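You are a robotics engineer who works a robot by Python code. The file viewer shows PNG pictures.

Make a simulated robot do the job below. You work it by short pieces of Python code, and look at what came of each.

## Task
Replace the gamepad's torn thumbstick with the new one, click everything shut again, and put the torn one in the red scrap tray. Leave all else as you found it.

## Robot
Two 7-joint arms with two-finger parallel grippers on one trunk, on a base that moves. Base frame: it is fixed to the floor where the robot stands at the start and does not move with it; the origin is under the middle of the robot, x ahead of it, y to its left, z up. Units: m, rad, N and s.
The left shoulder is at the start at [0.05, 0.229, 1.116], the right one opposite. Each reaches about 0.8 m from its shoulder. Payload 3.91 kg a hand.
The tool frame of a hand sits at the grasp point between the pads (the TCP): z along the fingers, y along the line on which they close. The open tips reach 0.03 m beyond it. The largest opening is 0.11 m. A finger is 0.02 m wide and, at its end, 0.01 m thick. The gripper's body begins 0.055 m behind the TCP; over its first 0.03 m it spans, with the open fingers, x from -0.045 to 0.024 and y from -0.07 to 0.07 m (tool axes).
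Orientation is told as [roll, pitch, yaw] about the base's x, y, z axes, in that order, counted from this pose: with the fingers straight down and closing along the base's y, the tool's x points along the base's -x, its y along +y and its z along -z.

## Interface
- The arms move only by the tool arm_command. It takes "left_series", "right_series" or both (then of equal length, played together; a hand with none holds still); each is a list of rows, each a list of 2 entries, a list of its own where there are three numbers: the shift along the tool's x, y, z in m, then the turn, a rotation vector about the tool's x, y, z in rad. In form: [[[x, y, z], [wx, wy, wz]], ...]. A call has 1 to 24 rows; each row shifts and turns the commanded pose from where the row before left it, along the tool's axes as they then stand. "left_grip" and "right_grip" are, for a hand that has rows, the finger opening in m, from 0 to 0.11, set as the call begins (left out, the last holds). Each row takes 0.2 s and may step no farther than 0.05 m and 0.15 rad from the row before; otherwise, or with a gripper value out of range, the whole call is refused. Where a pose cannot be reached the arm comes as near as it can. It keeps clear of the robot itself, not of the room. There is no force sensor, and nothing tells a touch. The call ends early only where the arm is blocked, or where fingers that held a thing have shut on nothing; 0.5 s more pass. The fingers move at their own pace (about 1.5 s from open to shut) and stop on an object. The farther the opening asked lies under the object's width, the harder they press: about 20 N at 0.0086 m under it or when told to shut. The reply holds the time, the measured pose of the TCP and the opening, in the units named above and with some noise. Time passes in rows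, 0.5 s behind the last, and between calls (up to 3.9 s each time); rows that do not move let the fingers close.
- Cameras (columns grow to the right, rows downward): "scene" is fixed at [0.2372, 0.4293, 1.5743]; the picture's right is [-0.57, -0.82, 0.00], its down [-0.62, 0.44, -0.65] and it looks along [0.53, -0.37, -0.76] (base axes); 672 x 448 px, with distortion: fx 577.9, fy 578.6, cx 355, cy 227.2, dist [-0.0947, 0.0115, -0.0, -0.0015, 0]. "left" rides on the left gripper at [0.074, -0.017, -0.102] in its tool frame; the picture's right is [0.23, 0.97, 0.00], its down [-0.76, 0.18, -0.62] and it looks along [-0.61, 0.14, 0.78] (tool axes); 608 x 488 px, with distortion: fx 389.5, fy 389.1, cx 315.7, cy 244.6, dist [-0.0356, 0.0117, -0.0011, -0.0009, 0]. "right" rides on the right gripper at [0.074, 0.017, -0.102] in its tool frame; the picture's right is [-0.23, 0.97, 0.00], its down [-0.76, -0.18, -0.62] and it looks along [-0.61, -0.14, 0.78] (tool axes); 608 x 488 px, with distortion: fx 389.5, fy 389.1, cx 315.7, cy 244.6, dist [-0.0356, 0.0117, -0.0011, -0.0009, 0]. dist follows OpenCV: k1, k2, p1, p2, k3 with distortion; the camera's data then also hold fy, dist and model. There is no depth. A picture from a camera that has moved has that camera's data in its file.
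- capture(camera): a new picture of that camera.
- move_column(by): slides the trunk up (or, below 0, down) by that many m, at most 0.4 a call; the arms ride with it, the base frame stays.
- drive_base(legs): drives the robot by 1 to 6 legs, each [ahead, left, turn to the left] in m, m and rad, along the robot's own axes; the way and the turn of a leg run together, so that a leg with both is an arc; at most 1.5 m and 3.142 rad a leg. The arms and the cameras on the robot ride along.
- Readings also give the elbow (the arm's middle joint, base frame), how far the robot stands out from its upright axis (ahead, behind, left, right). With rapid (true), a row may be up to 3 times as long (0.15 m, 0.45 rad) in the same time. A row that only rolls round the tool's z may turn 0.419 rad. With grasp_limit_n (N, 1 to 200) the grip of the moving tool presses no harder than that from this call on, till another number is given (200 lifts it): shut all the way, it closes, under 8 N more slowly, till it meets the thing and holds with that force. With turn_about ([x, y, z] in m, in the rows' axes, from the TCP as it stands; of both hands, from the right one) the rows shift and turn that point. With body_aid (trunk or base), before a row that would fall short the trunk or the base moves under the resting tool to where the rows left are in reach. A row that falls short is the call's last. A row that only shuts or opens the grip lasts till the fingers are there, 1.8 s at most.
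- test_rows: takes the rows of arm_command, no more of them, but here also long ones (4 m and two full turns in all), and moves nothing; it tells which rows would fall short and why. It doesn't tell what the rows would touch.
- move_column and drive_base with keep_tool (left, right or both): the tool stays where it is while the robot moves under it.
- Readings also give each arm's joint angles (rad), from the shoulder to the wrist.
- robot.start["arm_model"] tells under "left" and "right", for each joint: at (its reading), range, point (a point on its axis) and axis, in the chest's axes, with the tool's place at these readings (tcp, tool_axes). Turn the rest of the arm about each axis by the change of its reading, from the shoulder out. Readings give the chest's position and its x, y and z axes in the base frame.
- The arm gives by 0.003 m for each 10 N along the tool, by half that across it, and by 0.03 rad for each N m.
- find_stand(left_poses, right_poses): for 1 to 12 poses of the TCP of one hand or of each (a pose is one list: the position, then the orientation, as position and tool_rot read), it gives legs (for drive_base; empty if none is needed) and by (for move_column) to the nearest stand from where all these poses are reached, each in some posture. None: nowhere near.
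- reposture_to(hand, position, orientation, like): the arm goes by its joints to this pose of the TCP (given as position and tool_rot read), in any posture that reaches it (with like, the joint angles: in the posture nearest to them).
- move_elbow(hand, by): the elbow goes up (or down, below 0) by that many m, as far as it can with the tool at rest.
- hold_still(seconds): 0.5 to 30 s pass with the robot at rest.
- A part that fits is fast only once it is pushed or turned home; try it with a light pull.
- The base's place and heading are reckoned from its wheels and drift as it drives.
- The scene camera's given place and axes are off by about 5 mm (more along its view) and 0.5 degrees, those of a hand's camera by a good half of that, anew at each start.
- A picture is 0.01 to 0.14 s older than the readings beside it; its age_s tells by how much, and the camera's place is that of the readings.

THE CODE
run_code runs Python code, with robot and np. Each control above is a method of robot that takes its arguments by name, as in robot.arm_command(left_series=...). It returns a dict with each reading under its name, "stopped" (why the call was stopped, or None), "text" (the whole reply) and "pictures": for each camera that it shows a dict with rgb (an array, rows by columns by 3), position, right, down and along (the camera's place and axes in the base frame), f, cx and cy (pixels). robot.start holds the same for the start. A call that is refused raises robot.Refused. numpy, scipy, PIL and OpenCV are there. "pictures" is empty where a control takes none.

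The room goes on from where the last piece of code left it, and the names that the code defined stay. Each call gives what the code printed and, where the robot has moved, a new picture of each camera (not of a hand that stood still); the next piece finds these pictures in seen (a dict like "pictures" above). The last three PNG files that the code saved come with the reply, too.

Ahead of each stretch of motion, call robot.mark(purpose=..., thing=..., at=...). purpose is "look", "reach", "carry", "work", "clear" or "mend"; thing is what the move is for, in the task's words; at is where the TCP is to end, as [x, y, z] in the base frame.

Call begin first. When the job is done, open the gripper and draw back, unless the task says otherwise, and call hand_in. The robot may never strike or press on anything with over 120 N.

Request:
begin()

```text
The code runs in /workdir/runs/start0.
t: 0.0
left_position: [0.3138, 0.2736, 0.9734]
left_tool_rot: [0.0, -0.001, 0.0]
left_gripper_width: 0.1101
left_joint angles: [-0.377, 2.138, 0.389, 2.353, -1.213, 1.178, -2.215]
left_elbow: [0.1304, 0.4849, 1.2709]
right_position: [0.4154, -0.0226, 0.9865]
right_tool_rot: [-0.001, 0.0, 0.0]
right_gripper_width: 0.1097
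right_joint angles: [1.588, 0.33, -1.403, 1.738, -1.525, 1.738, -1.728]
right_elbow: [0.3478, -0.3103, 1.1263]
trunk travel left (down, up): [-0.336, 0.167]
robot x, y, heading: [0.001, 0.0015, 0.002]
stands out: [0.461, 0.295, 0.56, 0.368]
chest position: [0.0008, 0.0007, 1.117]
chest axes: [[1.0, 0.0, 0.0], [0.0, 1.0, 0.0], [0.0, 0.0, 1.0]]
at 0 s; pictures: scene, right, left
```

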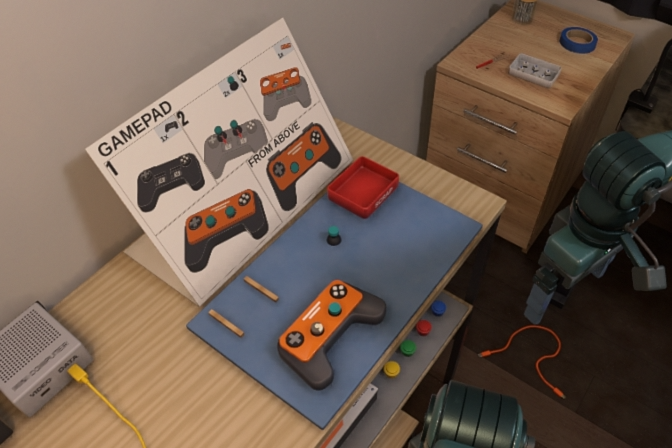

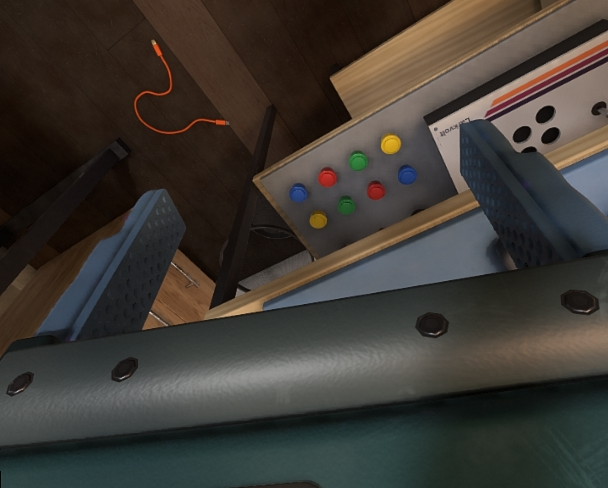

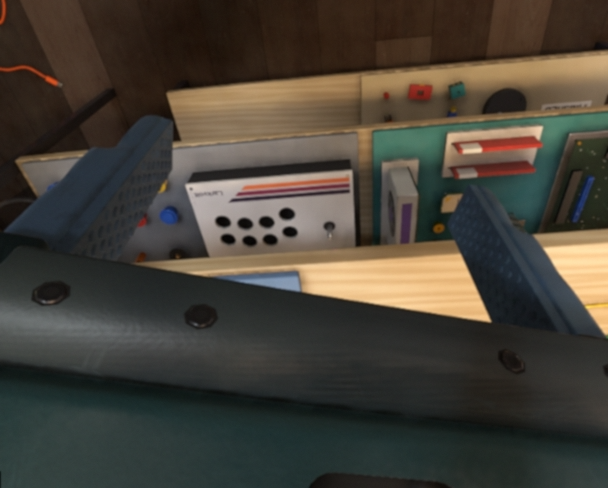

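```python
from PIL import Image
import cv2
s=robot.start
print(s.keys())
for k,v in s['pictures'].items():
    print(k,{a:b for a,b in v.items() if a!='rgb'})
print(s['arm_model'])
ims=[robot.capture(camera='scene') for i in range(8)]
print(ims[0].keys())
```

```text
dict_keys(['stopped', 'text', 't', 'left_position', 'left_tool_rot', 'left_gripper_width', 'left_joint angles', 'left_elbow', 'right_position', 'right_tool_rot', 'right_gripper_width', 'right_joint angles', 'right_elbow', 'trunk travel left (down, up)', 'robot x, y, heading', 'stands out', 'chest position', 'chest axes', 'pictures', 'arm_model'])
scene {'position': array([0.2372, 0.4293, 1.5743]), 'right': array([-0.5748, -0.8183,  0.    ]), 'down': array([-0.6206,  0.4359, -0.6518]), 'along': array([ 0.5333, -0.3747, -0.7584]), 'f': 577.9, 'cx': 355.0, 'cy': 227.2, 'fy': 578.6, 'dist': array([-0.0947,  0.0115, -0.    , -0.0015,  0.    ]), 'model': 'radial', 'age_s': 0.042}
right {'position': array([ 0.3418, -0.0058,  1.0893]), 'right': array([ 2.278e-01,  9.737e-01, -3.000e-04]), 'down': array([ 0.762 , -0.1781,  0.6226]), 'along': array([ 0.6062, -0.142 , -0.7825]), 'f': 389.5, 'cx': 315.7, 'cy': 244.6, 'fy': 389.1, 'dist': array([-0.0356,  0.0117, -0.0011, -0.0009,  0.    ]), 'model': 'radial', 'age_s': 0.027}
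left {'position': array([0.2406, 0.2561, 1.0754]), 'right': array([-0.2262,  0.9741, -0.0017]), 'down': array([0.7603, 0.1777, 0.6247]), 'along': array([ 0.6089,  0.1399, -0.7808]), 'f': 389.5, 'cx': 315.7, 'cy': 244.6, 'fy': 389.1, 'dist': array([-0.0356,  0.0117, -0.0011, -0.0009,  0.    ]), 'model': 'radial', 'age_s': 0.037}
{'left': {'at': [-0.37734, 2.1382, 0.38991, 2.3534, -1.21231, 1.17757, -2.21447], 'range': [[-1.15192, 2.96706], [-0.40143, 2.56563], [-2.56563, 2.56563], [0.03491, 2.51327], [-2.86234, 2.86234], [-2.00713, 2.00713], [-3.00197, 3.00197]], 'point': [[0.05, 0.1646, 0.0], [0.05, 0.229, 0.0], [0.0684, 0.3074, 0.0465], [0.1309, 0.4863, 0.154], [0.2007, 0.4244, 0.1238], [0.3137, 0.2736, 0.0457], [0.3137, 0.2735, -0.0093]], 'axis': [[0.0, -1.0, 0.0], [0.9297, 0.0, -0.3684], [-0.198, -0.8433, -0.4996], [0.0659, 0.4971, -0.8652], [-0.5538, 0.7395, 0.3827], [0.8004, 0.5995, -0.0001], [-0.0003, 0.0006, 1.0]], 'slides': [False, False, False, False, False, False, False], 'tcp': [0.3138, 0.2735, -0.1443], 'tool_axes': [[-1.0, 0.0007, -0.0003], [0.0007, 1.0, -0.0006], [0.0003, -0.0006, -1.0]]}, 'right': {'at': [1.58842, 0.33004, -1.40307, 1.73765, -1.52489, 1.7387, -1.72857], 'range': [[-1.15192, 2.96706], [-0.40143, 2.56563], [-2.56563, 2.56563], [0.03491, 2.51327], [-2.86234, 2.86234], [-2.00713, 2.00713], [-3.00197, 3.00197]], 'point': [[0.05, -0.1646, 0.0], [0.05, -0.229, 0.0], [0.138, -0.2591, 0.0015], [0.3496, -0.3108, 0.0086], [0.3842, -0.2207, 0.0256], [0.4158, -0.022, 0.0597], [0.4158, -0.022, 0.0047]], 'axis': [[0.0, -1.0, 0.0], [0.0176, 0.0, -0.9998], [0.9459, -0.3241, 0.0167], [-0.0715, -0.1579, 0.9849], [0.1552, 0.9736, 0.1674], [-0.9875, 0.1574, 0.0001], [0.0, 0.0003, -1.0]], 'slides': [False, False, False, False, False, False, False], 'tcp': [0.4158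, -0.022, -0.1303], 'tool_axes': [[-1.0, 0.0002, 0.0], [0.0002, 1.0, 0.0003], [0.0, 0.0003, -1.0]]}}
dict_keys(['stopped', 'text', 'taken', 'pictures'])
at 0 s; pictures: none, as the robot has not moved
```

```python
def cap(cam,n=8):
    ps=[robot.capture(camera=cam)['pictures'][cam] for i in range(n)]
    p=dict(ps[0]); p['rgb']=np.mean([q['rgb'].astype(float) for q in ps],axis=0)
    for k in ['position','right','down','along']:
        p[k]=np.mean([q[k] for q in ps],axis=0)
    return p
def crop(p,box,sc,name,grid=False,gamma=1.0):
    im=p['rgb'] if isinstance(p,dict) else p
    x0,y0,x1,y1=box
    c=np.clip(im[y0:y1,x0:x1].astype(np.float32),0,255)
    c=255*(c/255)**gamma
    c=cv2.resize(c,None,fx=sc,fy=sc,interpolation=cv2.INTER_CUBIC)
    c=np.ascontiguousarray(np.clip(c,0,255).astype(np.uint8))
    if grid:
        for x in range((x0//grid+1)*grid,x1,grid):
            X=int((x-x0+.5)*sc); cv2.line(c,(X,0),(X,8),(255,255,0),1); cv2.putText(c,str(x),(X-12,20),0,0.35,(255,255,0),1)
        for y in range((y0//grid+1)*grid,y1,grid):
            Y=int((y-y0+.5)*sc); cv2.line(c,(0,Y),(8,Y),(255,255,0),1); cv2.putText(c,str(y),(10,Y+4),0,0.35,(255,255,0),1)
    Image.fromarray(c).save(name)
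S0=cap('scene',16)
crop(S0,(80,10,360,310),4,'a.png')
crop(S0,(265,265,400,400),8,'b.png',grid=10)
crop(S0,(190,145,420,345),5,'c.png',grid=10)
```

```text
at 0 s; pictures: a.png, b.png, c.png
```

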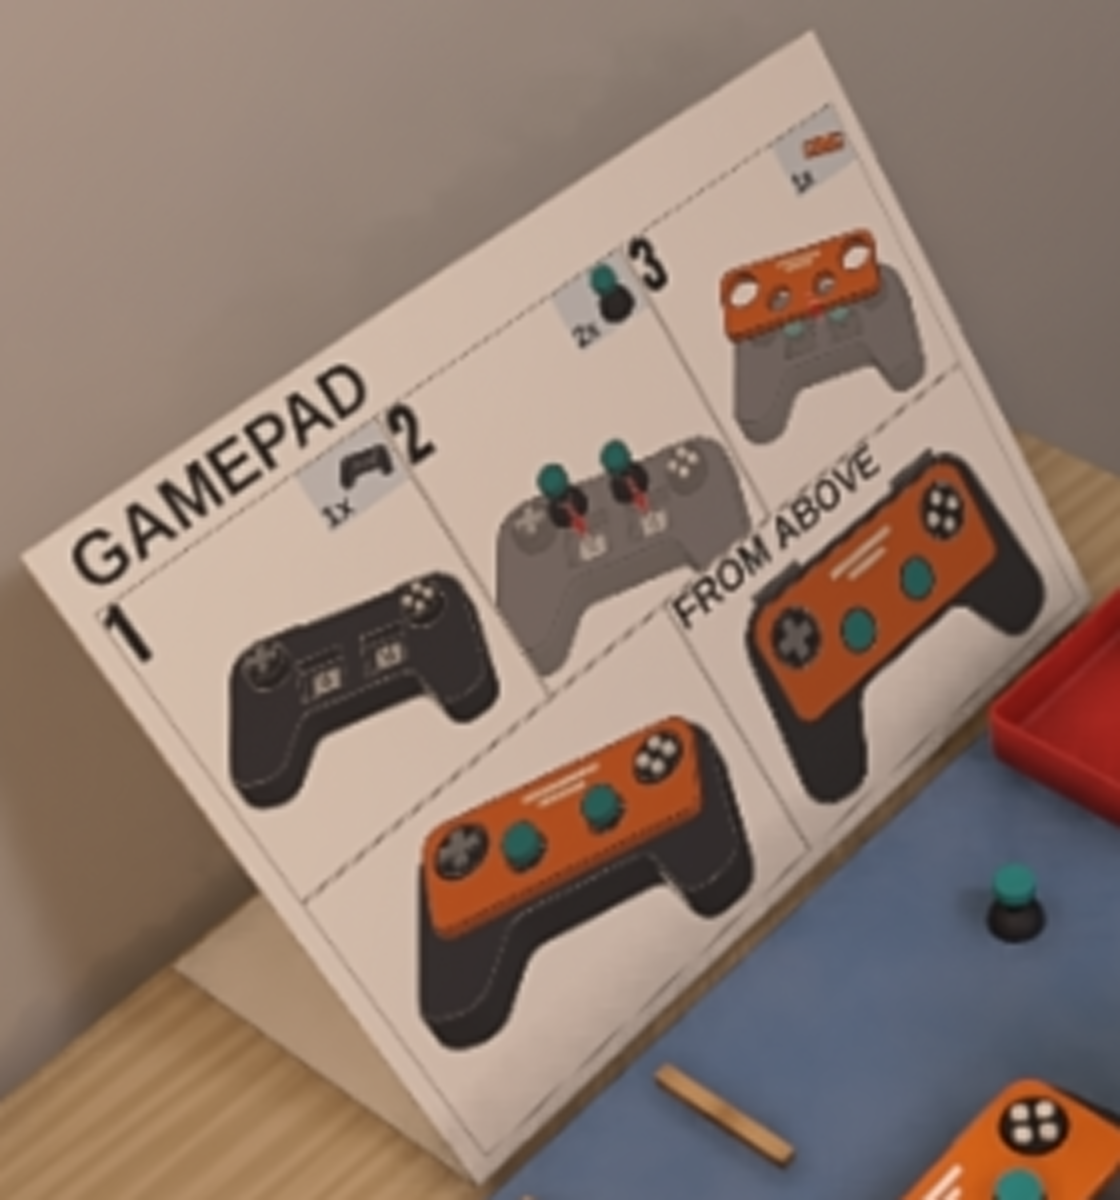

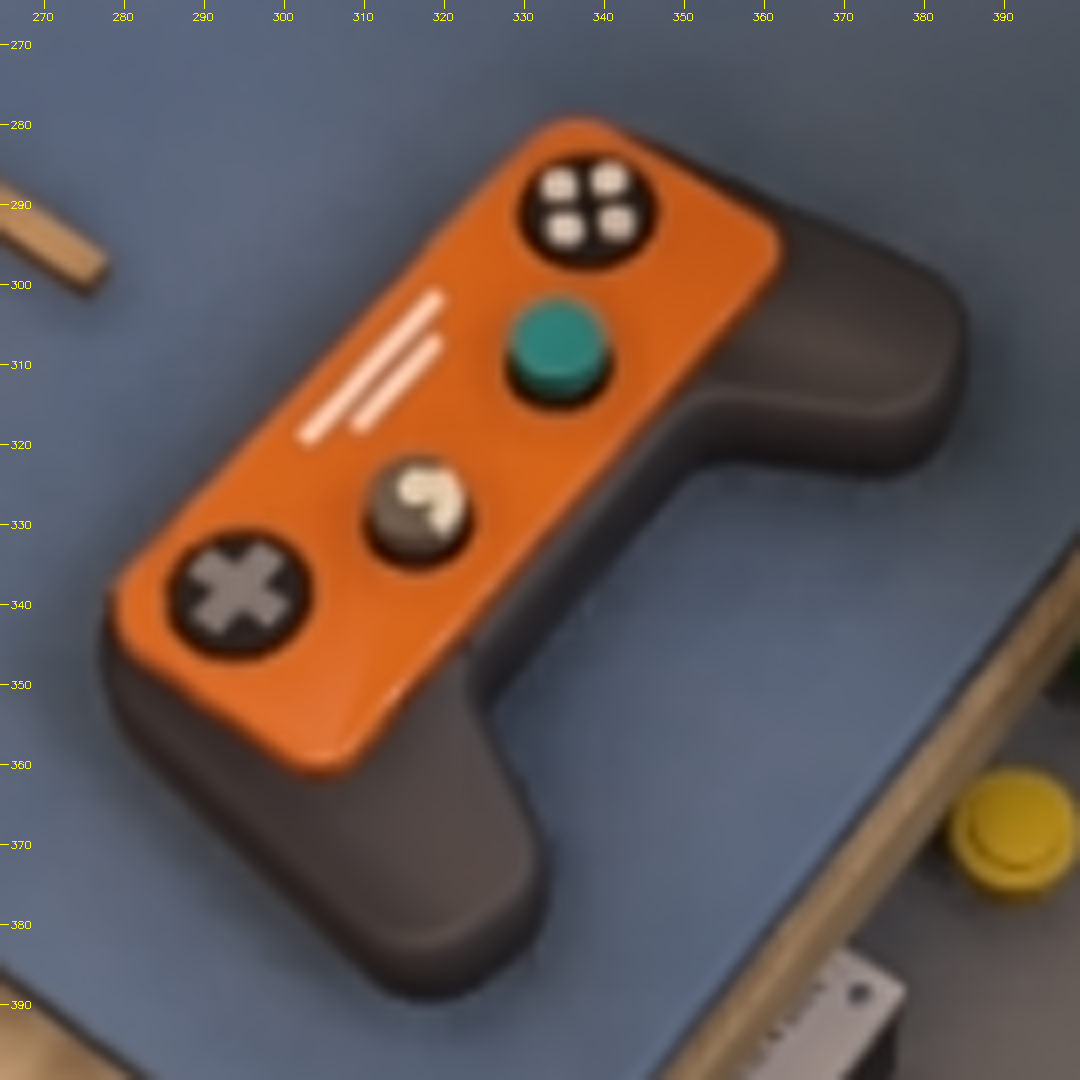

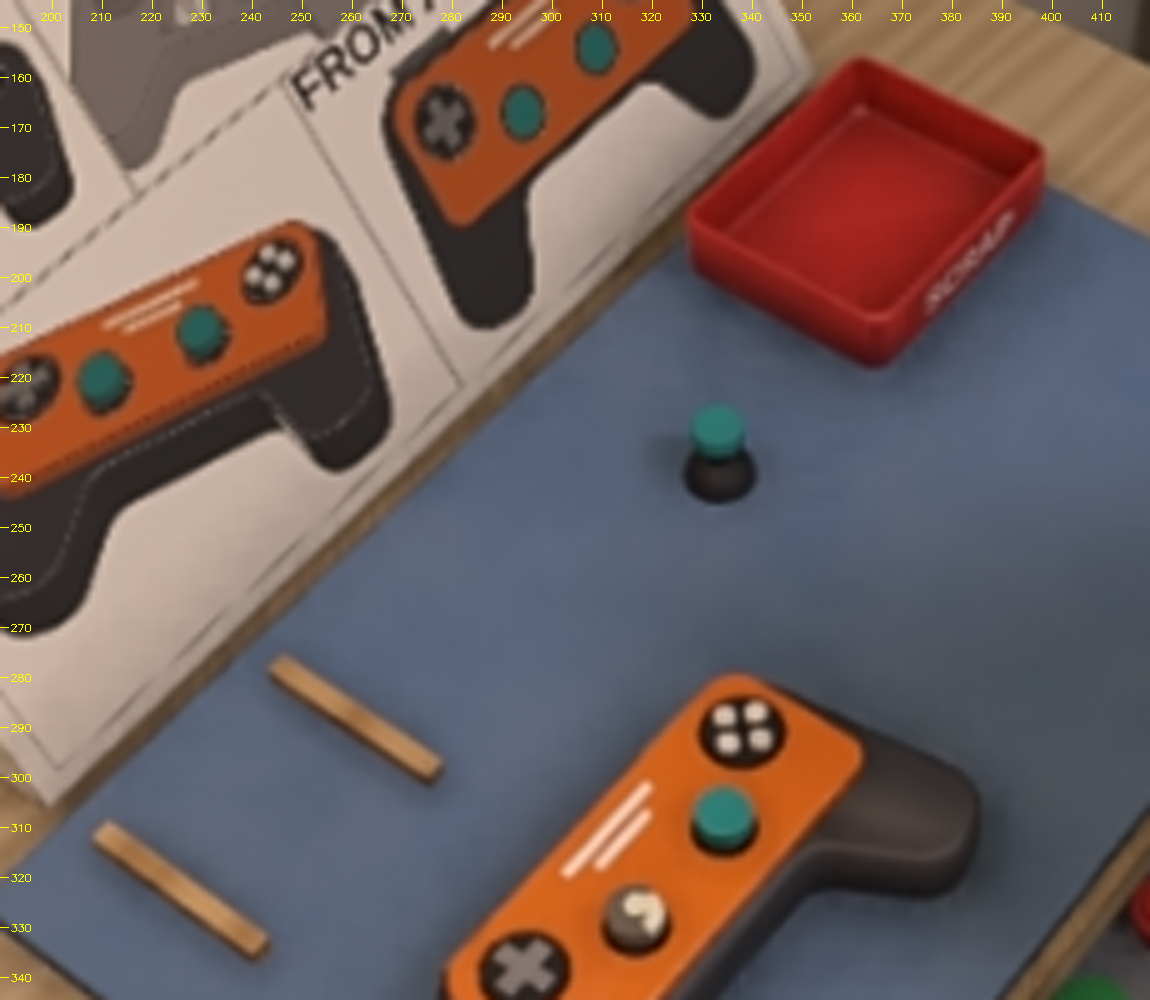

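```python
def Kd(p):
    return np.array([[p['f'],0,p['cx']],[0,p['fy'],p['cy']],[0,0,1.]]),np.array(p['dist'],float)
def Rc(p):
    R=np.array([p['right'],p['down'],p['along']]).T
    u,_,vt=np.linalg.svd(R); return u@vt
def ray(p,uv):
    K,d=Kd(p)
    n=cv2.undistortPointsIter(np.array([[uv]],float),K,d,None,None,(3,50,1e-9))[0,0]
    v=Rc(p)@np.array([n[0],n[1],1]); return np.array(p['position'],float),v/np.linalg.norm(v)
def onz(p,uv,z):
    o,v=ray(p,uv); return o+v*(z-o[2])/v[2]
def proj(p,X):
    X=np.atleast_2d(np.array(X,float)); K,d=Kd(p)
    Y=(X-p['position'])@Rc(p)
    return cv2.projectPoints(Y,np.zeros(3),np.zeros(3),K,d)[0][:,0]
def tri(obs):
    A=np.zeros((3,3));b=np.zeros(3);rs=[]
    for p,uv in obs:
        o,v=ray(p,uv);M=np.eye(3)-np.outer(v,v);A+=M;b+=M@o;rs.append((o,M))
    X=np.linalg.solve(A,b)
    return X,[round(float(np.linalg.norm(M@(X-o))),4) for o,M in rs]
np.set_printoptions(precision=4,suppress=True,linewidth=150)
L0=cap('left');R0=cap('right')
crop(L0,(200,230,400,330),5,'a.png',grid=10)
crop(R0,(190,220,400,340),5,'b.png',grid=10)
crop(S0,(170,160,520,448),3,'c.png',grid=20)
```

```text
at 0 s; pictures: a.png, b.png, c.png
```

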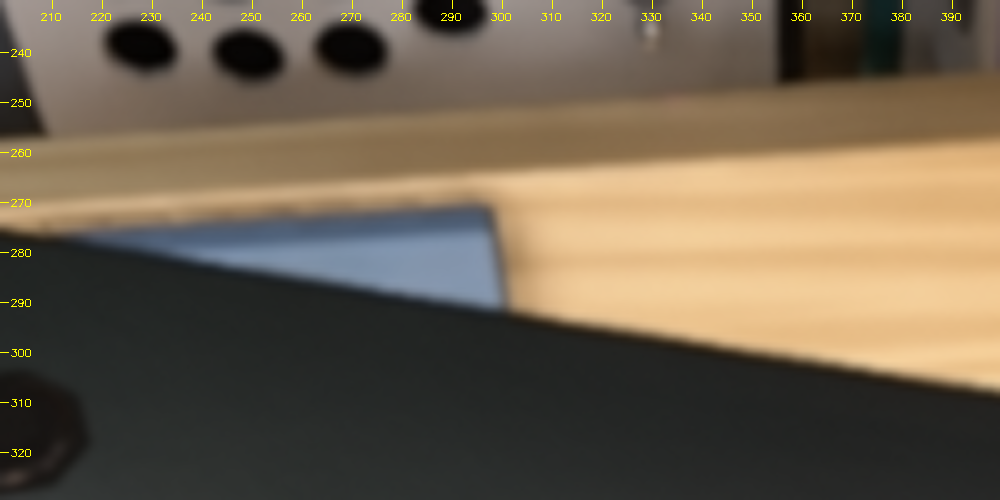

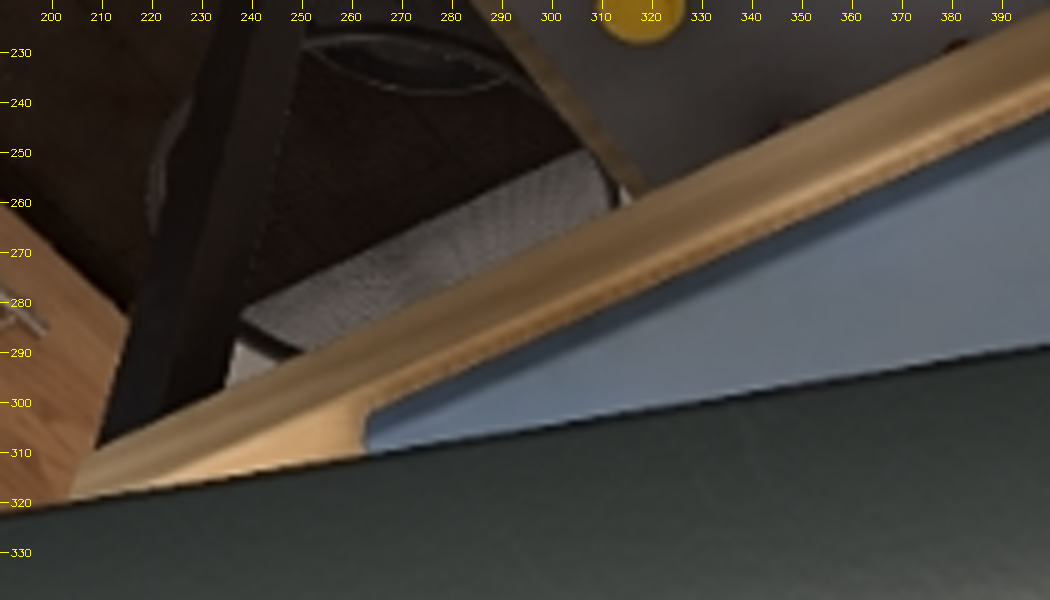

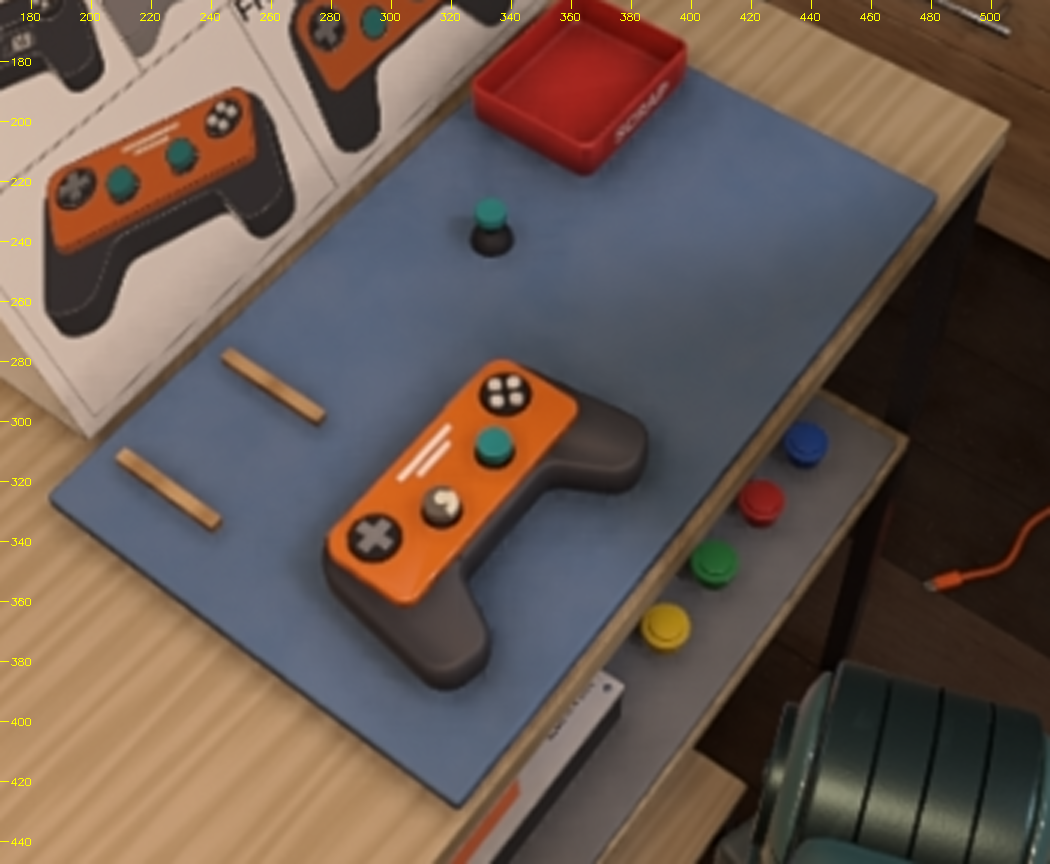

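```python
print(tri([(S0,(322,427)),(L0,(298,275.5))]))
print(tri([(S0,(481,225)),(R0,(262.5,306.5))]))
print(tri([(S0,(391.5,367.5)),(R0,(391,145))]))
print(tri([(S0,(438,306.5)),(R0,(299,194))]))
for z in [0.86,0.87,0.88]:
    print(z,[onz(S0,uv,z) for uv in [(322,427),(481,225),(187,325.5)]])
```

```text
(array([0.5127, 0.2947, 0.7876]), [0.006, 0.006])
(array([ 0.6638, -0.1488,  0.7794]), [0.0057, 0.0057])
(array([0.6393, 0.0522, 0.4878]), [0.0066, 0.0066])
(array([ 0.6981, -0.1216,  0.4852]), [0.0078, 0.0078])
0.86 [array([0.4905, 0.3023, 0.86  ]), array([ 0.6243, -0.0959,  0.86  ]), array([0.726 , 0.3803, 0.86  ])]
0.87 [array([0.4869, 0.3041, 0.87  ]), array([ 0.6189, -0.0885,  0.87  ]), array([0.7192, 0.3809, 0.87  ])]
0.88 [array([0.4834, 0.3059, 0.88  ]), array([ 0.6135, -0.0812,  0.88  ]), array([0.7123, 0.3816, 0.88  ])]
at 0 s; pictures: none, as the robot has not moved
```

```python
def ortho(p,z,c,half,res=0.00025,name=None,yaw=0,grid=0.02,gamma=1.0):
    # picture up = +x(rot), left = +y(rot)
    n=int(2*half/res)
    u=half-(np.arange(n)+.5)*res
    A,B=np.meshgrid(u,u,indexing='ij')
    X=c[0]+A*np.cos(yaw)-B*np.sin(yaw);Y=c[1]+A*np.sin(yaw)+B*np.cos(yaw)
    P=np.stack([X.ravel(),Y.ravel(),np.full(X.size,z)],1)
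    Q=(P-p['position'])@Rc(p)
    x=Q[:,0]/Q[:,2];y=Q[:,1]/Q[:,2];k1,k2,p1,p2,k3=p['dist'];r=x*x+y*y
    xd=x*(1+k1*r+k2*r*r)+2*p1*x*y+p2*(r+2*x*x);yd=y*(1+k1*r+k2*r*r)+p1*(r+2*y*y)+2*p2*x*y
    mx=(xd*p['f']+p['cx']).reshape(n,n).astype(np.float32);my=(yd*p['fy']+p['cy']).reshape(n,n).astype(np.float32)
    im=cv2.remap(p['rgb'].astype(np.float32),mx,my,cv2.INTER_CUBIC)
    im=(255*(np.clip(im,0,255)/255)**gamma).astype(np.uint8)
    if name:
        o=im.copy()
        for g in np.arange(-int(half/grid),int(half/grid)+1)*grid:
            k=int((half-g)/res)
            cv2.line(o,(k,0),(k,8),(255,255,0),1);cv2.putText(o,'%d'%round(g*1000),(k-10,20),0,0.35,(255,255,0),1)
            cv2.line(o,(0,k),(8,k),(255,255,0),1);cv2.putText(o,'%d'%round(g*1000),(10,k+4),0,0.35,(255,255,0),1)
        Image.fromarray(o).save(name)
    return im
zm=0.783
for n,uv,h in [('torn',(316.7,327),0.05),('good',(334.3,306.7),0.05),('dpad',(294.3,338.3),0.036),('btn',(338,290.5),0.036),('newtop',(333,229.5),0.028),('newbase',(333.5,239.5),0),('tray',(363,184),0.025),('r1a',(244.5,277),0.008),('r1b',(276.5,298),0.008),('r2a',(209.5,310.5),0.008),('r2b',(242,333.5),0.008),('posterL',(199,305),0),('posterR',(352,160),0)]:
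    print(n,onz(S0,uv,zm+h))
ortho(S0,zm,(0.72,0.1),0.3,0.0006,'a.png',grid=0.05);
ortho(S0,zm+0.035,(0.635,0.19),0.12,0.00025,'b.png');
```

```text
torn [0.6322 0.2209 0.833 ]
good [0.6467 0.1799 0.833 ]
dpad [0.6424 0.2547 0.819 ]
btn [0.6762 0.1536 0.819 ]
newtop [0.7916 0.0865 0.811 ]
newbase [0.7921 0.0861 0.783 ]
tray [ 0.8545 -0.0227  0.808 ]
r1a [0.8045 0.2562 0.791 ]
r1b [0.7375 0.2333 0.791 ]
r2a [0.7782 0.3337 0.791 ]
r2b [0.711  0.3106 0.791 ]
posterL [0.8031 0.3423 0.783 ]
posterR [ 0.9426 -0.0589  0.783 ]
at 0 s; pictures: a.png, b.png
```

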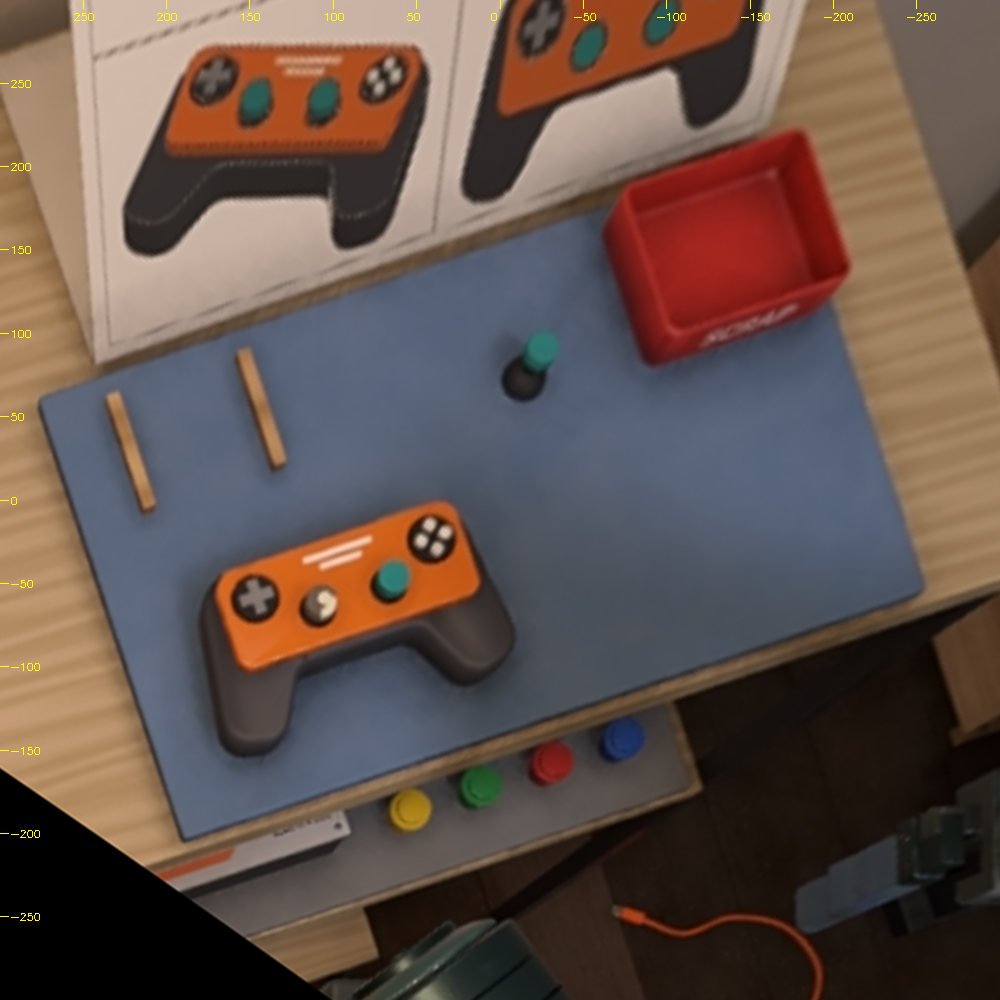

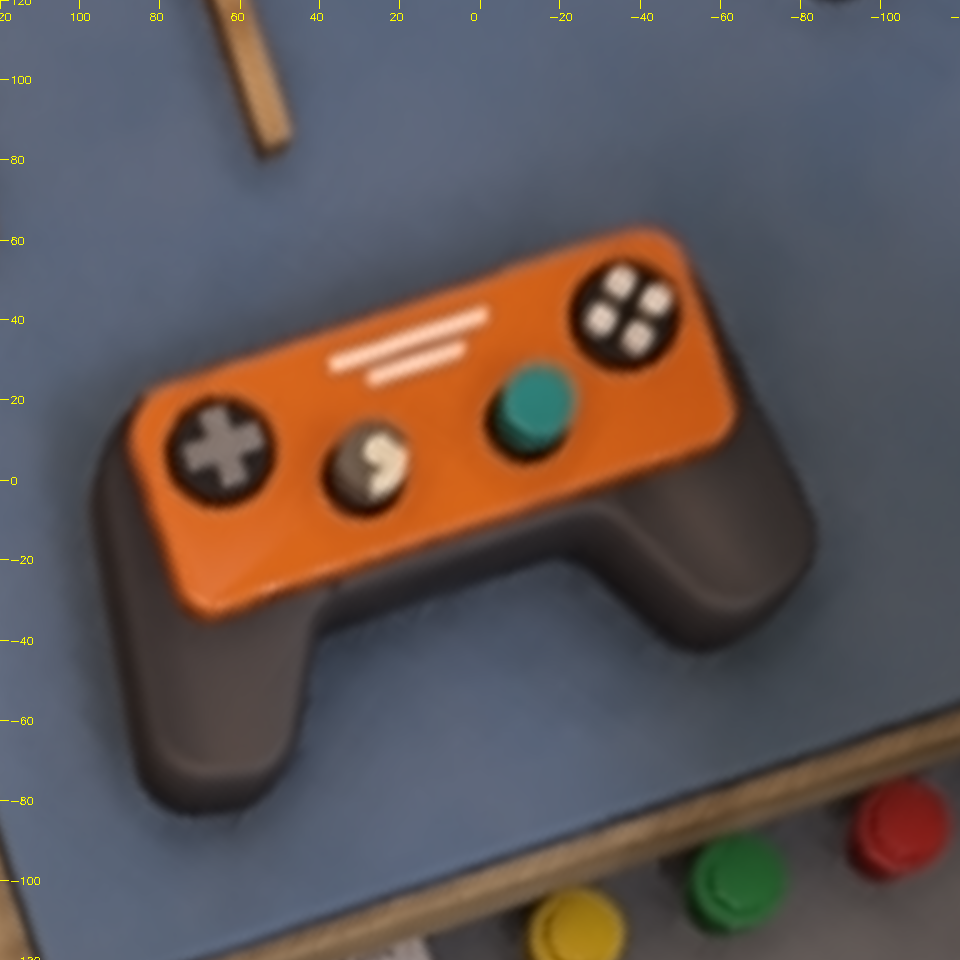

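```python
S0=cap('scene',40)
K,d=Kd(S0)
src=np.array([[85,148.5],[283,17],[352,160],[199.5,305]],float)
su=cv2.undistortPoints(src[:,None],K,d,P=K)[:,0]
W,H=1500,1060
Hm=cv2.getPerspectiveTransform(np.float32([[0,0],[W,0],[W,H],[0,H]]),su.astype(np.float32))
gx,gy=np.meshgrid(np.arange(W),np.arange(H))
q=cv2.perspectiveTransform(np.stack([gx,gy],-1).reshape(-1,1,2).astype(np.float32),Hm)[:,0]
x=(q[:,0]-K[0,2])/K[0,0];y=(q[:,1]-K[1,2])/K[1,1];r=x*x+y*y;k1,k2,p1,p2,_=d
xd=x*(1+k1*r+k2*r*r)+2*p1*x*y+p2*(r+2*x*x);yd=y*(1+k1*r+k2*r*r)+p1*(r+2*y*y)+2*p2*x*y
im=cv2.remap(S0['rgb'].astype(np.float32),(xd*K[0,0]+K[0,2]).reshape(H,W).astype(np.float32),(yd*K[1,1]+K[1,2]).reshape(H,W).astype(np.float32),cv2.INTER_LANCZOS4)
im=(255*(np.clip(im,0,255)/255)**0.7).astype(np.uint8)
Image.fromarray(im).save('a.png')
crop(S0,(315,215,352,252),20,'b.png',grid=5,gamma=0.6)
```

```text
at 0 s; pictures: a.png, b.png
```

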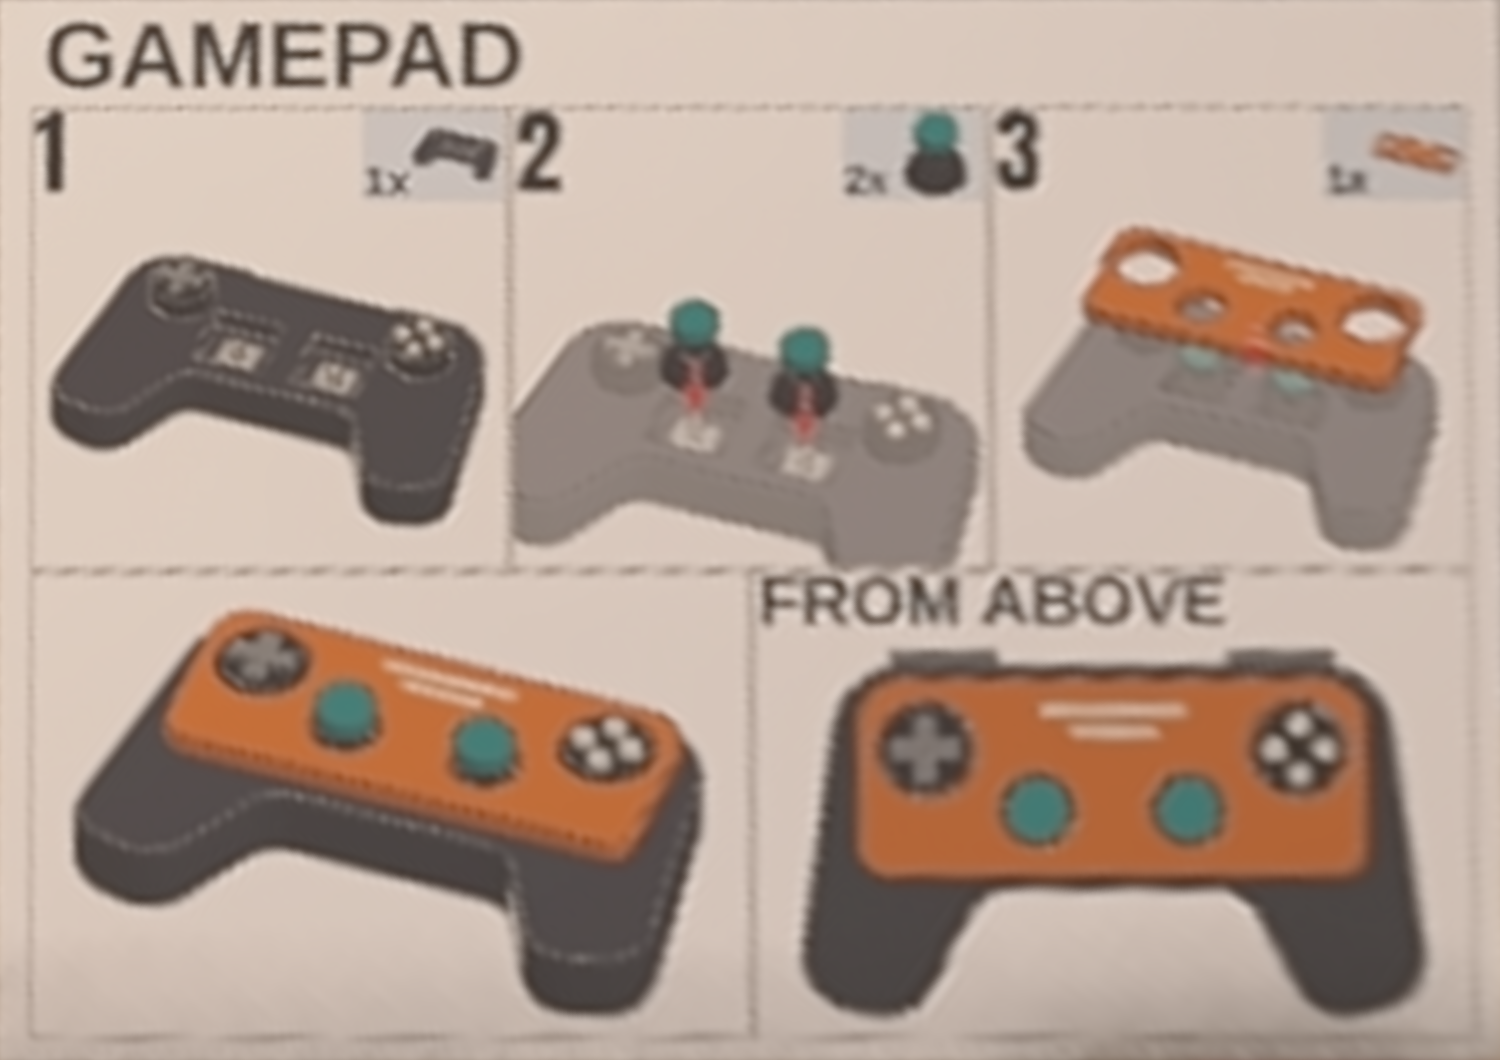

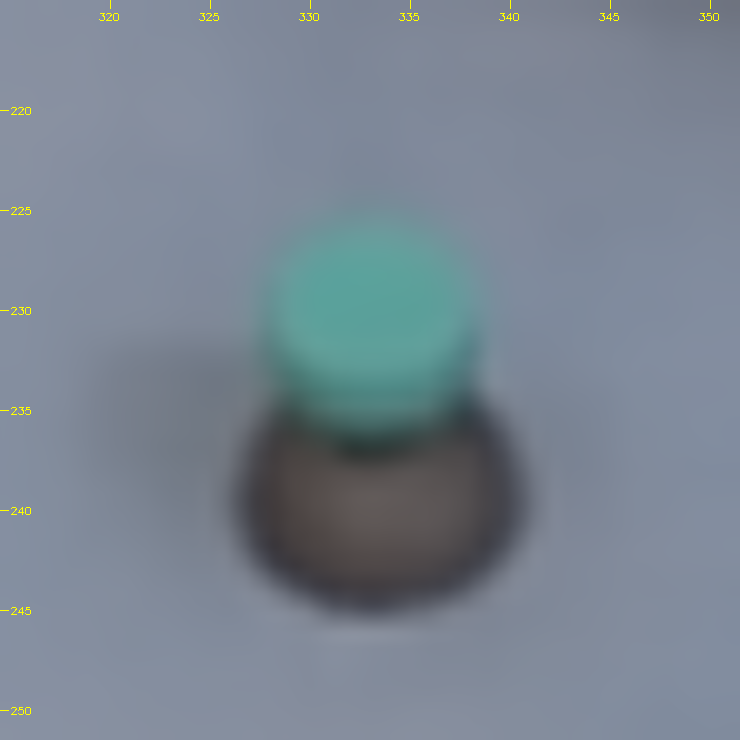

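```python
a=np.radians(18.6); U=np.array([np.cos(a),np.sin(a),0]);V=np.array([-np.sin(a),np.cos(a),0]);Z=np.array([0,0,1.])
def uv(X): return np.array([X@U,X@V,X[2]])
for o in [[(R0,(331,78)),(L0,(167,91)),(S0,(418,422))],[(R0,(253,179)),(L0,(16,160)),(S0,(472,306))],[(R0,(272,107)),(L0,(113,93))]]:
    X,e=tri(o);print(X,uv(X),e)
crop(S0,(500,110,672,340),5,'a.png',grid=10,gamma=0.6)
crop(L0,(0,0,608,300),2,'b.png',gamma=0.7)
print(proj(S0,[[0.4154,-0.0226+0.055,0.9565],[0.4154,-0.0226-0.055,0.9565],[0.3418,-0.0058,1.0893]]))
print([m for m in dir(robot) if not m.startswith('_')])
```

```text
[ 0.6102 -0.0319  0.1234] [ 0.5681 -0.2249  0.1234] [0.0042, 0.0068, 0.0108]
[ 0.6744 -0.2093  0.4343] [ 0.5725 -0.4134  0.4343] [0.0076, 0.0029, 0.0101]
[ 0.6825 -0.2074  0.0045] [ 0.5807 -0.4143  0.0045] [0.0056, 0.0056]
[[532.9914 322.7006]
 [590.0817 280.8291]
 [638.7273 286.3258]]
['Refused', 'start']
at 0 s; pictures: a.png, b.png
```

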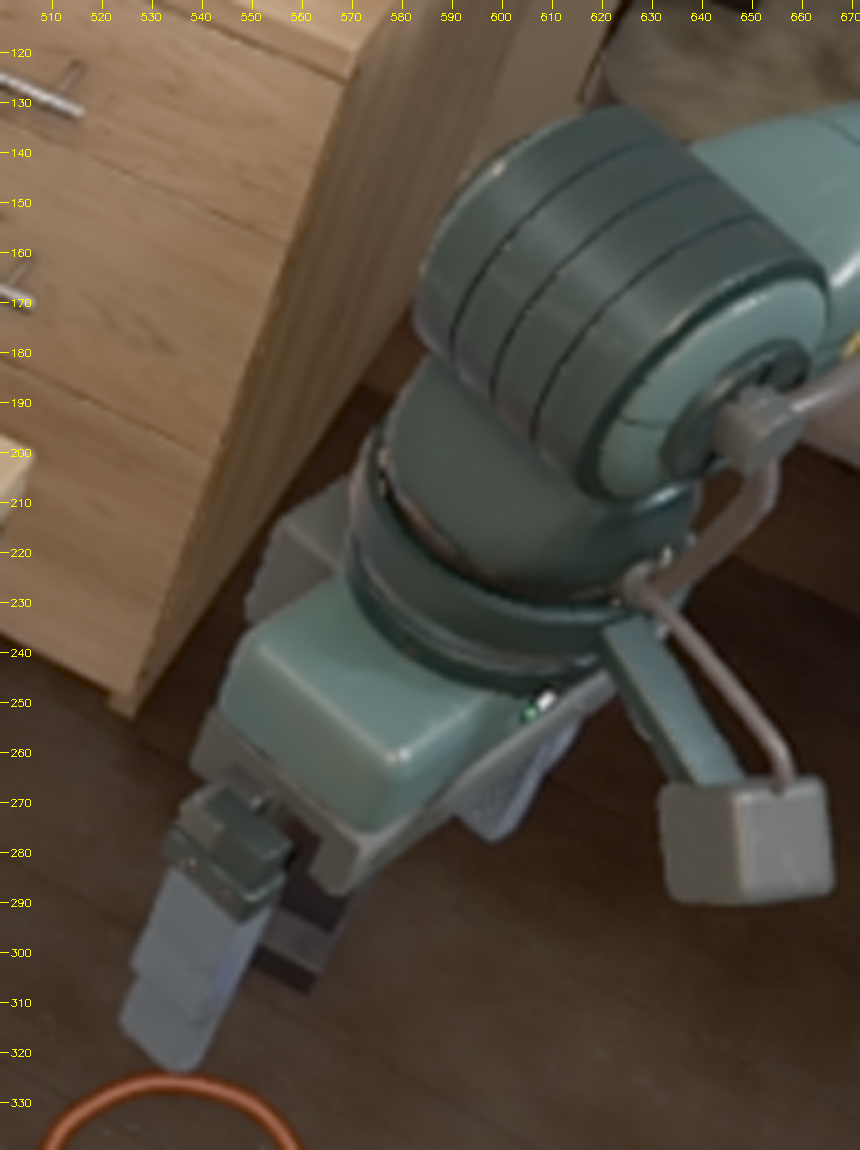

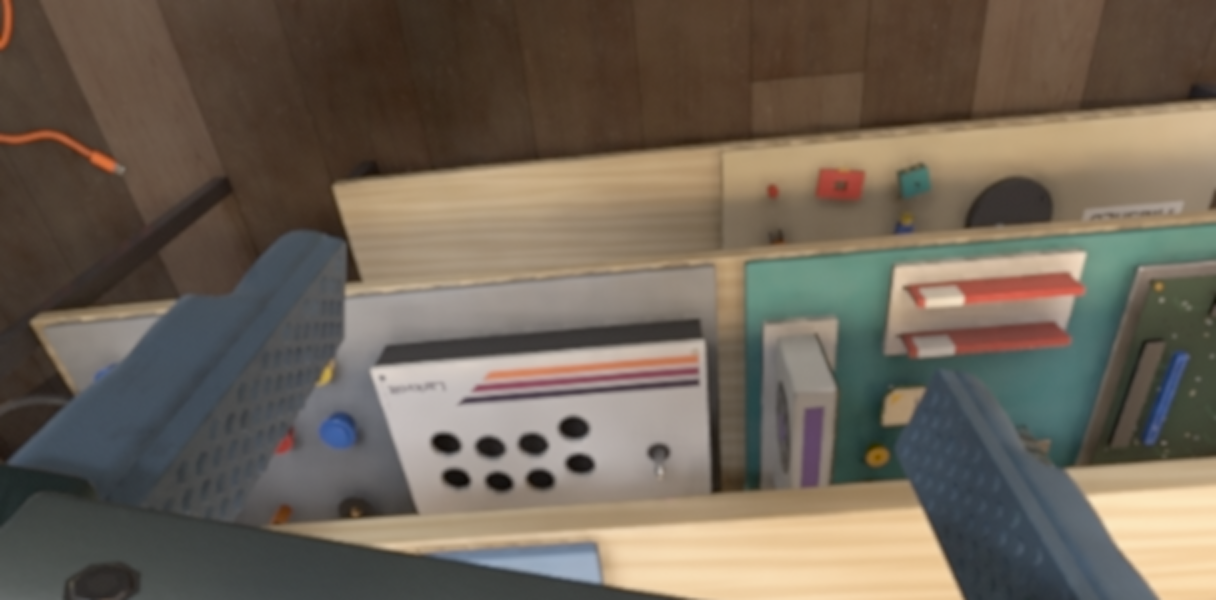

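```python
from scipy.spatial.transform import Rotation as Ro
from scipy.optimize import least_squares
R00=np.diag([-1.,1,-1])
def rpy2R(r): return Ro.from_euler('xyz',r).as_matrix()@R00
def R2rpy(R): return Ro.from_matrix(R@R00.T).as_euler('xyz')
AM=robot.start['arm_model']
def fk(h,q):
    m=AM[h];R=np.eye(3);t=np.zeros(3);pts=[]
    for i in range(7):
        ax=np.array(m['axis'][i]);ax=ax/np.linalg.norm(ax);p=np.array(m['point'][i])
        pts.append(R@p+t)
        Ri=Ro.from_rotvec(ax*(q[i]-m['at'][i])).as_matrix()
        t=t+R@(p-Ri@p);R=R@Ri
    return R@np.array(m['tcp'])+t,R@np.array(m['tool_axes']).T,np.array(pts)
for h in AM:
    p,R,pts=fk(h,AM[h]['at']);print(h,np.linalg.norm(pts[3]-pts[1]),np.linalg.norm(pts[5]-pts[3]),np.linalg.norm(p-pts[5]))
def W_(u,v,z): return u*U+v*V+z*Z
yw=a-np.pi/2
rp=[list(W_(*x))+[0,0,yw] for x in [(0.678,-0.014,0.845),(0.678,-0.014,0.92),(0.808,0.027,0.82),(0.808,0.027,0.88),(0.778,-0.171,0.83),(0.802,-0.294,0.83),(0.802,-0.294,0.89)]]
lp=[list(W_(0.615,0.0,0.83))+[0,-1.0,a]]
print(robot.find_stand(right_poses=rp,left_poses=lp)['text'])
print(robot.find_stand(right_poses=rp)['text'])
print(robot.find_stand(left_poses=rp)['text'])
```

```text
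left 0.31058670287055107 0.3006426782743927 0.19000005263157166
right 0.31068530702303904 0.30066441425616036 0.19
legs: [[0.225, 0.0, 0.0], [0.0, 0.0, 1.047]]
by: 0.0
legs: [[0.15, 0.075, 0.0], [0.0, 0.0, 1.047]]
by: 0.0
legs: [[0.3, -0.15, 0.0], [0.0, 0.0, -0.262]]
by: 0.0
at 0 s; pictures: scene
```

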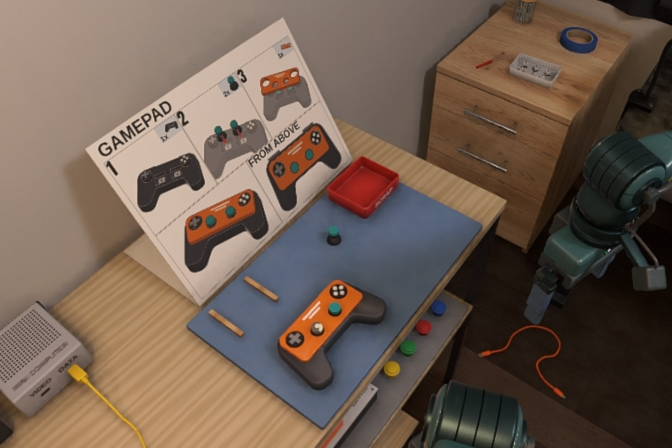

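```python
def Rz(t): return Ro.from_euler('z',t).as_matrix()
def ik(h,p,R,base,q0,w=0.02):
    Rb=Rz(base[2]);c=np.array([base[0],base[1],1.117])
    pl=Rb.T@(p-c);Rl=Rb.T@R
    lo,hi=np.array(AM[h]['range']).T
    def f(q):
        pp,RR,_=fk(h,q)
        return np.r_[(pp-pl)*10,Ro.from_matrix(RR@Rl.T).as_rotvec()*2,w*(q-q0)]
    r=least_squares(f,np.clip(q0,lo+1e-3,hi-1e-3),bounds=(lo,hi))
    return r.x,np.linalg.norm(r.fun[:6]),Rb@fk(h,r.x)[2][3]+c
b=W_(0.16,0.068,0);base=[b[0],b[1],a+np.radians(20)];print(base)
RW=rpy2R([0,0,a-np.pi/2]);RH=rpy2R([0,-np.radians(60),a])
q=np.array(AM['right']['at'])
for x in [(0.678,-0.014,0.92),(0.678,-0.014,0.845),(0.808,0.027,0.88),(0.808,0.027,0.82),(0.802,-0.294,0.83),(0.778,-0.171,0.83)]:
    q,e,el=ik('right',W_(*x),RW,base,q);print(q,round(e,4),uv(el))
q=np.array(AM['left']['at'])
for x in [(0.55,0.05,0.9),(0.613,-0.014,0.835)]:
    q,e,el=ik('left',W_(*x),RH,base,q);print(q,round(e,4),uv(el))
ps=[robot.capture(camera='right') for i in range(3)]
print([p['pictures']['right']['position'] for p in ps],ps[0]['text'])
```

```text
[np.float64(0.12995371256926497), np.float64(0.11548174136834302), np.float64(0.6736970912698113)]
[ 1.4393  0.9396 -1.4226  1.8043 -1.6364  1.6293 -0.3649] 0.0004 [ 0.5526 -0.2867  1.0938]
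[ 1.312   0.9248 -1.4909  1.7687 -1.7483  1.4769 -0.3757] 0.0 [ 0.5503 -0.2843  1.0667]
[ 1.4288  0.5707 -1.4573  1.0512 -1.6924  1.5429 -0.7464] 0.0005 [ 0.5899 -0.1797  1.0808]
[ 1.335   0.5394 -1.4809  0.987  -1.7221  1.4331 -0.7729] 0.0 [ 0.5867 -0.1716  1.0542]
[ 1.2692  1.1478 -1.4392  1.0293 -1.6019  1.3842 -1.3455] 0.0002 [ 0.5104 -0.3404  1.0763]
[ 1.2809  1.0765 -1.4551  1.3352 -1.6715  1.4029 -0.9626] 0.0002 [ 0.5243 -0.3235  1.0721]
[-1.1519  2.5656  1.0097  2.4121 -2.7425  0.7219 -1.2183] 1.8759 [0.3109 0.5312 1.2168]
[-1.1519  2.5656  0.9454  2.3123 -2.799   0.5335 -1.2056] 2.7851 [0.3108 0.5318 1.2156]
[array([ 0.3418, -0.0058,  1.0893]), array([ 0.3418, -0.0058,  1.0893]), array([ 0.3418, -0.0058,  1.0893])] taken
at 0 s; pictures: none, as the robot has not moved
```

```python
rng=np.random.default_rng(0)
lo,hi=np.array(AM['left']['range']).T
for k in range(25):
    q,e,el=ik('left',W_(0.613,-0.014,0.835),RH,base,rng.uniform(lo,hi),w=0.002)
    if e<0.002: print(q,round(e,4),uv(el))
```

```text
[ 0.7292 -0.2828 -1.5094  1.4353  2.8623  1.3949 -1.8528] 0.0 [0.3485 0.2679 0.9   ]
[ 1.3022 -0.3846 -1.9938  1.4354 -2.8623  1.3949 -1.2759] 0.0 [0.4263 0.2669 1.0346]
[ 1.3023 -0.3847 -1.9938  1.4354 -2.8623  1.3949 -1.2759] 0.0 [0.4263 0.2669 1.0346]
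[ 0.261  -0.4014 -1.1159  1.4352  2.4469  1.1709 -2.2859] 0.0 [0.2511 0.1984 0.8504]
[ 1.3402 -0.4014 -2.0251  1.4348  0.317  -1.3826  1.9047] 0.0 [0.4284 0.263  1.0448]
[ 1.3047 -0.386  -1.996   1.4348  0.2819 -1.3936  1.8684] 0.0 [0.4264 0.2666 1.0353]
[ 0.2616 -0.4014 -1.1162  1.4348 -0.6942 -1.1708  0.8562] 0.0 [0.2513 0.1985 0.8504]
[ 1.3402 -0.4014 -2.0251  1.4348  0.317  -1.3826  1.9047] 0.0 [0.4284 0.263  1.0448]
[ 1.3409 -0.4014 -2.0254  1.4354 -2.8241  1.3829 -1.2363] 0.0 [0.4285 0.263  1.045 ]
[ 1.3022 -0.3846 -1.9937  1.4354 -2.8623  1.3949 -1.2759] 0.0 [0.4263 0.2669 1.0346]
[ 0.2616 -0.4014 -1.1162  1.4348 -0.6942 -1.1708  0.8562] 0.0 [0.2513 0.1985 0.8504]
[ 1.0344 -0.3034 -1.7697  1.4348  0.0144 -1.4345  1.5921] 0.0 [0.399  0.2803 0.9654]
at 0 s; pictures: none, as the robot has not moved
```

```python
for (bu,bv,th) in [(0.18,0.03,15),(0.18,0.01,15),(0.20,0.02,10)]:
    b=W_(bu,bv,0);base=[b[0],b[1],a+np.radians(th)];print(base)
    def loc(p,R):
        Rb=Rz(base[2]);return list(Rb.T@(p-np.array([base[0],base[1],0])))+list(R2rpy(Rb.T@R))
    rp=[loc(W_(*x),RW) for x in [(0.678,-0.014,0.845),(0.678,-0.014,0.92),(0.812,0.03,0.815),(0.812,0.03,0.88),(0.778,-0.171,0.83),(0.802,-0.294,0.83),(0.802,-0.294,0.89)]]
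    lp=[loc(W_(*x),RH) for x in [(0.613,-0.014,0.825),(0.57,-0.014,0.9)]]
    print(robot.find_stand(right_poses=rp,left_poses=lp)['text'])
    q=np.array(AM['right']['at'])
    for x in [(0.678,-0.014,0.845),(0.812,0.03,0.815),(0.802,-0.294,0.83)]:
        q,e,el=ik('right',W_(*x),RW,base,q);print(q,round(e,4),uv(el))
    for x in [(0.57,-0.014,0.9),(0.613,-0.014,0.835)]:
      for q0 in ([1.03,-0.1,-1.77,1.6,0,-1.4,1.6],[1.4,-0.1,-2,1.6,-2.6,1.4,-1.2]):
        q,e,el=ik('left',W_(*x),RH,base,np.array(q0));print('L',q,round(e,4),uv(el))
```

```text
[np.float64(0.16102953452278332), np.float64(0.08584572797394016), np.float64(0.5864306286700947)]
legs: [[0.0, -0.075, 0.0], [0.0, 0.0, 0.524]]
by: 0.0
[ 1.2794  0.6965 -1.4388  1.7056 -1.7986  1.5443 -0.3118] 0.0004 [ 0.5677 -0.2934  1.0475]
[ 1.3212  0.2868 -1.4379  0.822  -1.7878  1.4524 -0.7768] 0.0007 [ 0.5896 -0.1684  1.0447]
[ 1.2577  1.0259 -1.3876  1.1332 -1.6803  1.4251 -1.2085] 0.0002 [ 0.5178 -0.3805  1.0658]
L [ 1.0884 -0.1062 -1.686   1.91    0.0419 -1.784   1.5736] 0.0001 [0.4435 0.2833 0.9729]
L [ 1.5225 -0.2157 -1.949   1.9105 -2.7124  1.6764 -1.1194] 0.0001 [0.4788 0.2597 1.0952]
L [ 1.0337 -0.0938 -1.7574  1.6821 -0.0228 -1.5518  1.6235] 0.0 [0.4343 0.285  0.9568]
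L [ 1.4129 -0.229  -2.0707  1.6827 -2.8234  1.4912 -1.112 ] 0.0001 [0.4743 0.2555 1.0607]
[np.float64(0.1674087207087447), np.float64(0.06689035977374845), np.float64(0.5864306286700947)]
legs: [[0.0, -0.075, 0.0], [0.0, 0.0, 0.524]]
by: 0.0
[ 1.282   0.6361 -1.4379  1.6683 -1.8047  1.5526 -0.2904] 0.0004 [ 0.5737 -0.2958  1.0451]
[ 1.3264  0.2172 -1.435   0.7452 -1.793   1.4506 -0.7839] 0.0008 [ 0.5882 -0.1668  1.0453]
[ 1.2592  1.002  -1.387   1.1598 -1.6915  1.4312 -1.1582] 0.0003 [ 0.5223 -0.3948  1.0642]
L [ 1.0978 -0.0412 -1.6862  1.9691  0.0434 -1.7775  1.5749] 0.0001 [0.442  0.2836 0.9742]
L [ 1.5335 -0.155  -1.9615  1.9696 -2.7288  1.6718 -1.1116] 0.0001 [0.4787 0.2587 1.098 ]
L [ 1.0438 -0.0305 -1.7584  1.7396 -0.0249 -1.5452  1.625 ] 0.0 [0.4328 0.2848 0.9582]
L [ 1.4255 -0.1701 -2.0802  1.7401 -2.8434  1.4882 -1.103 ] 0.0001 [0.4748 0.254  1.0635]
[np.float64(0.18317449581595574), np.float64(0.08274723005980571), np.float64(0.4991641660703783)]
legs: [[0.0, -0.075, 0.0], [0.0, 0.0, 0.524]]
by: 0.0
[ 1.2789  0.5563 -1.4428  1.6771 -1.8191  1.5685 -0.2913] 0.0004 [ 0.5734 -0.2958  1.0407]
[ 1.3224  0.1427 -1.4403  0.7649 -1.809   1.4582 -0.7767] 0.0008 [ 0.5895 -0.1687  1.0434]
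[ 1.2686  0.9227 -1.3865  1.1673 -1.7146  1.4464 -1.1595] 0.0003 [ 0.5217 -0.3947  1.0601]
L [ 1.0685 -0.0194 -1.6939  2.0375  0.0121 -1.9034  1.6131] 0.0001 [0.4799 0.2757 0.9658]
L [ 1.5187 -0.1403 -1.9656  2.038  -2.7076  1.7959 -1.0428] 0.0001 [0.5191 0.2463 1.0934]
L [ 1.0197  0.0147 -1.7638  1.8238 -0.0519 -1.6648  1.6655] 0.0001 [0.4704 0.2849 0.9513]
L [ 1.4186 -0.1351 -2.0889  1.8243 -2.8318  1.6082 -1.0406] 0.0001 [0.5149 0.2483 1.061 ]
at 0 s; pictures: scene
```

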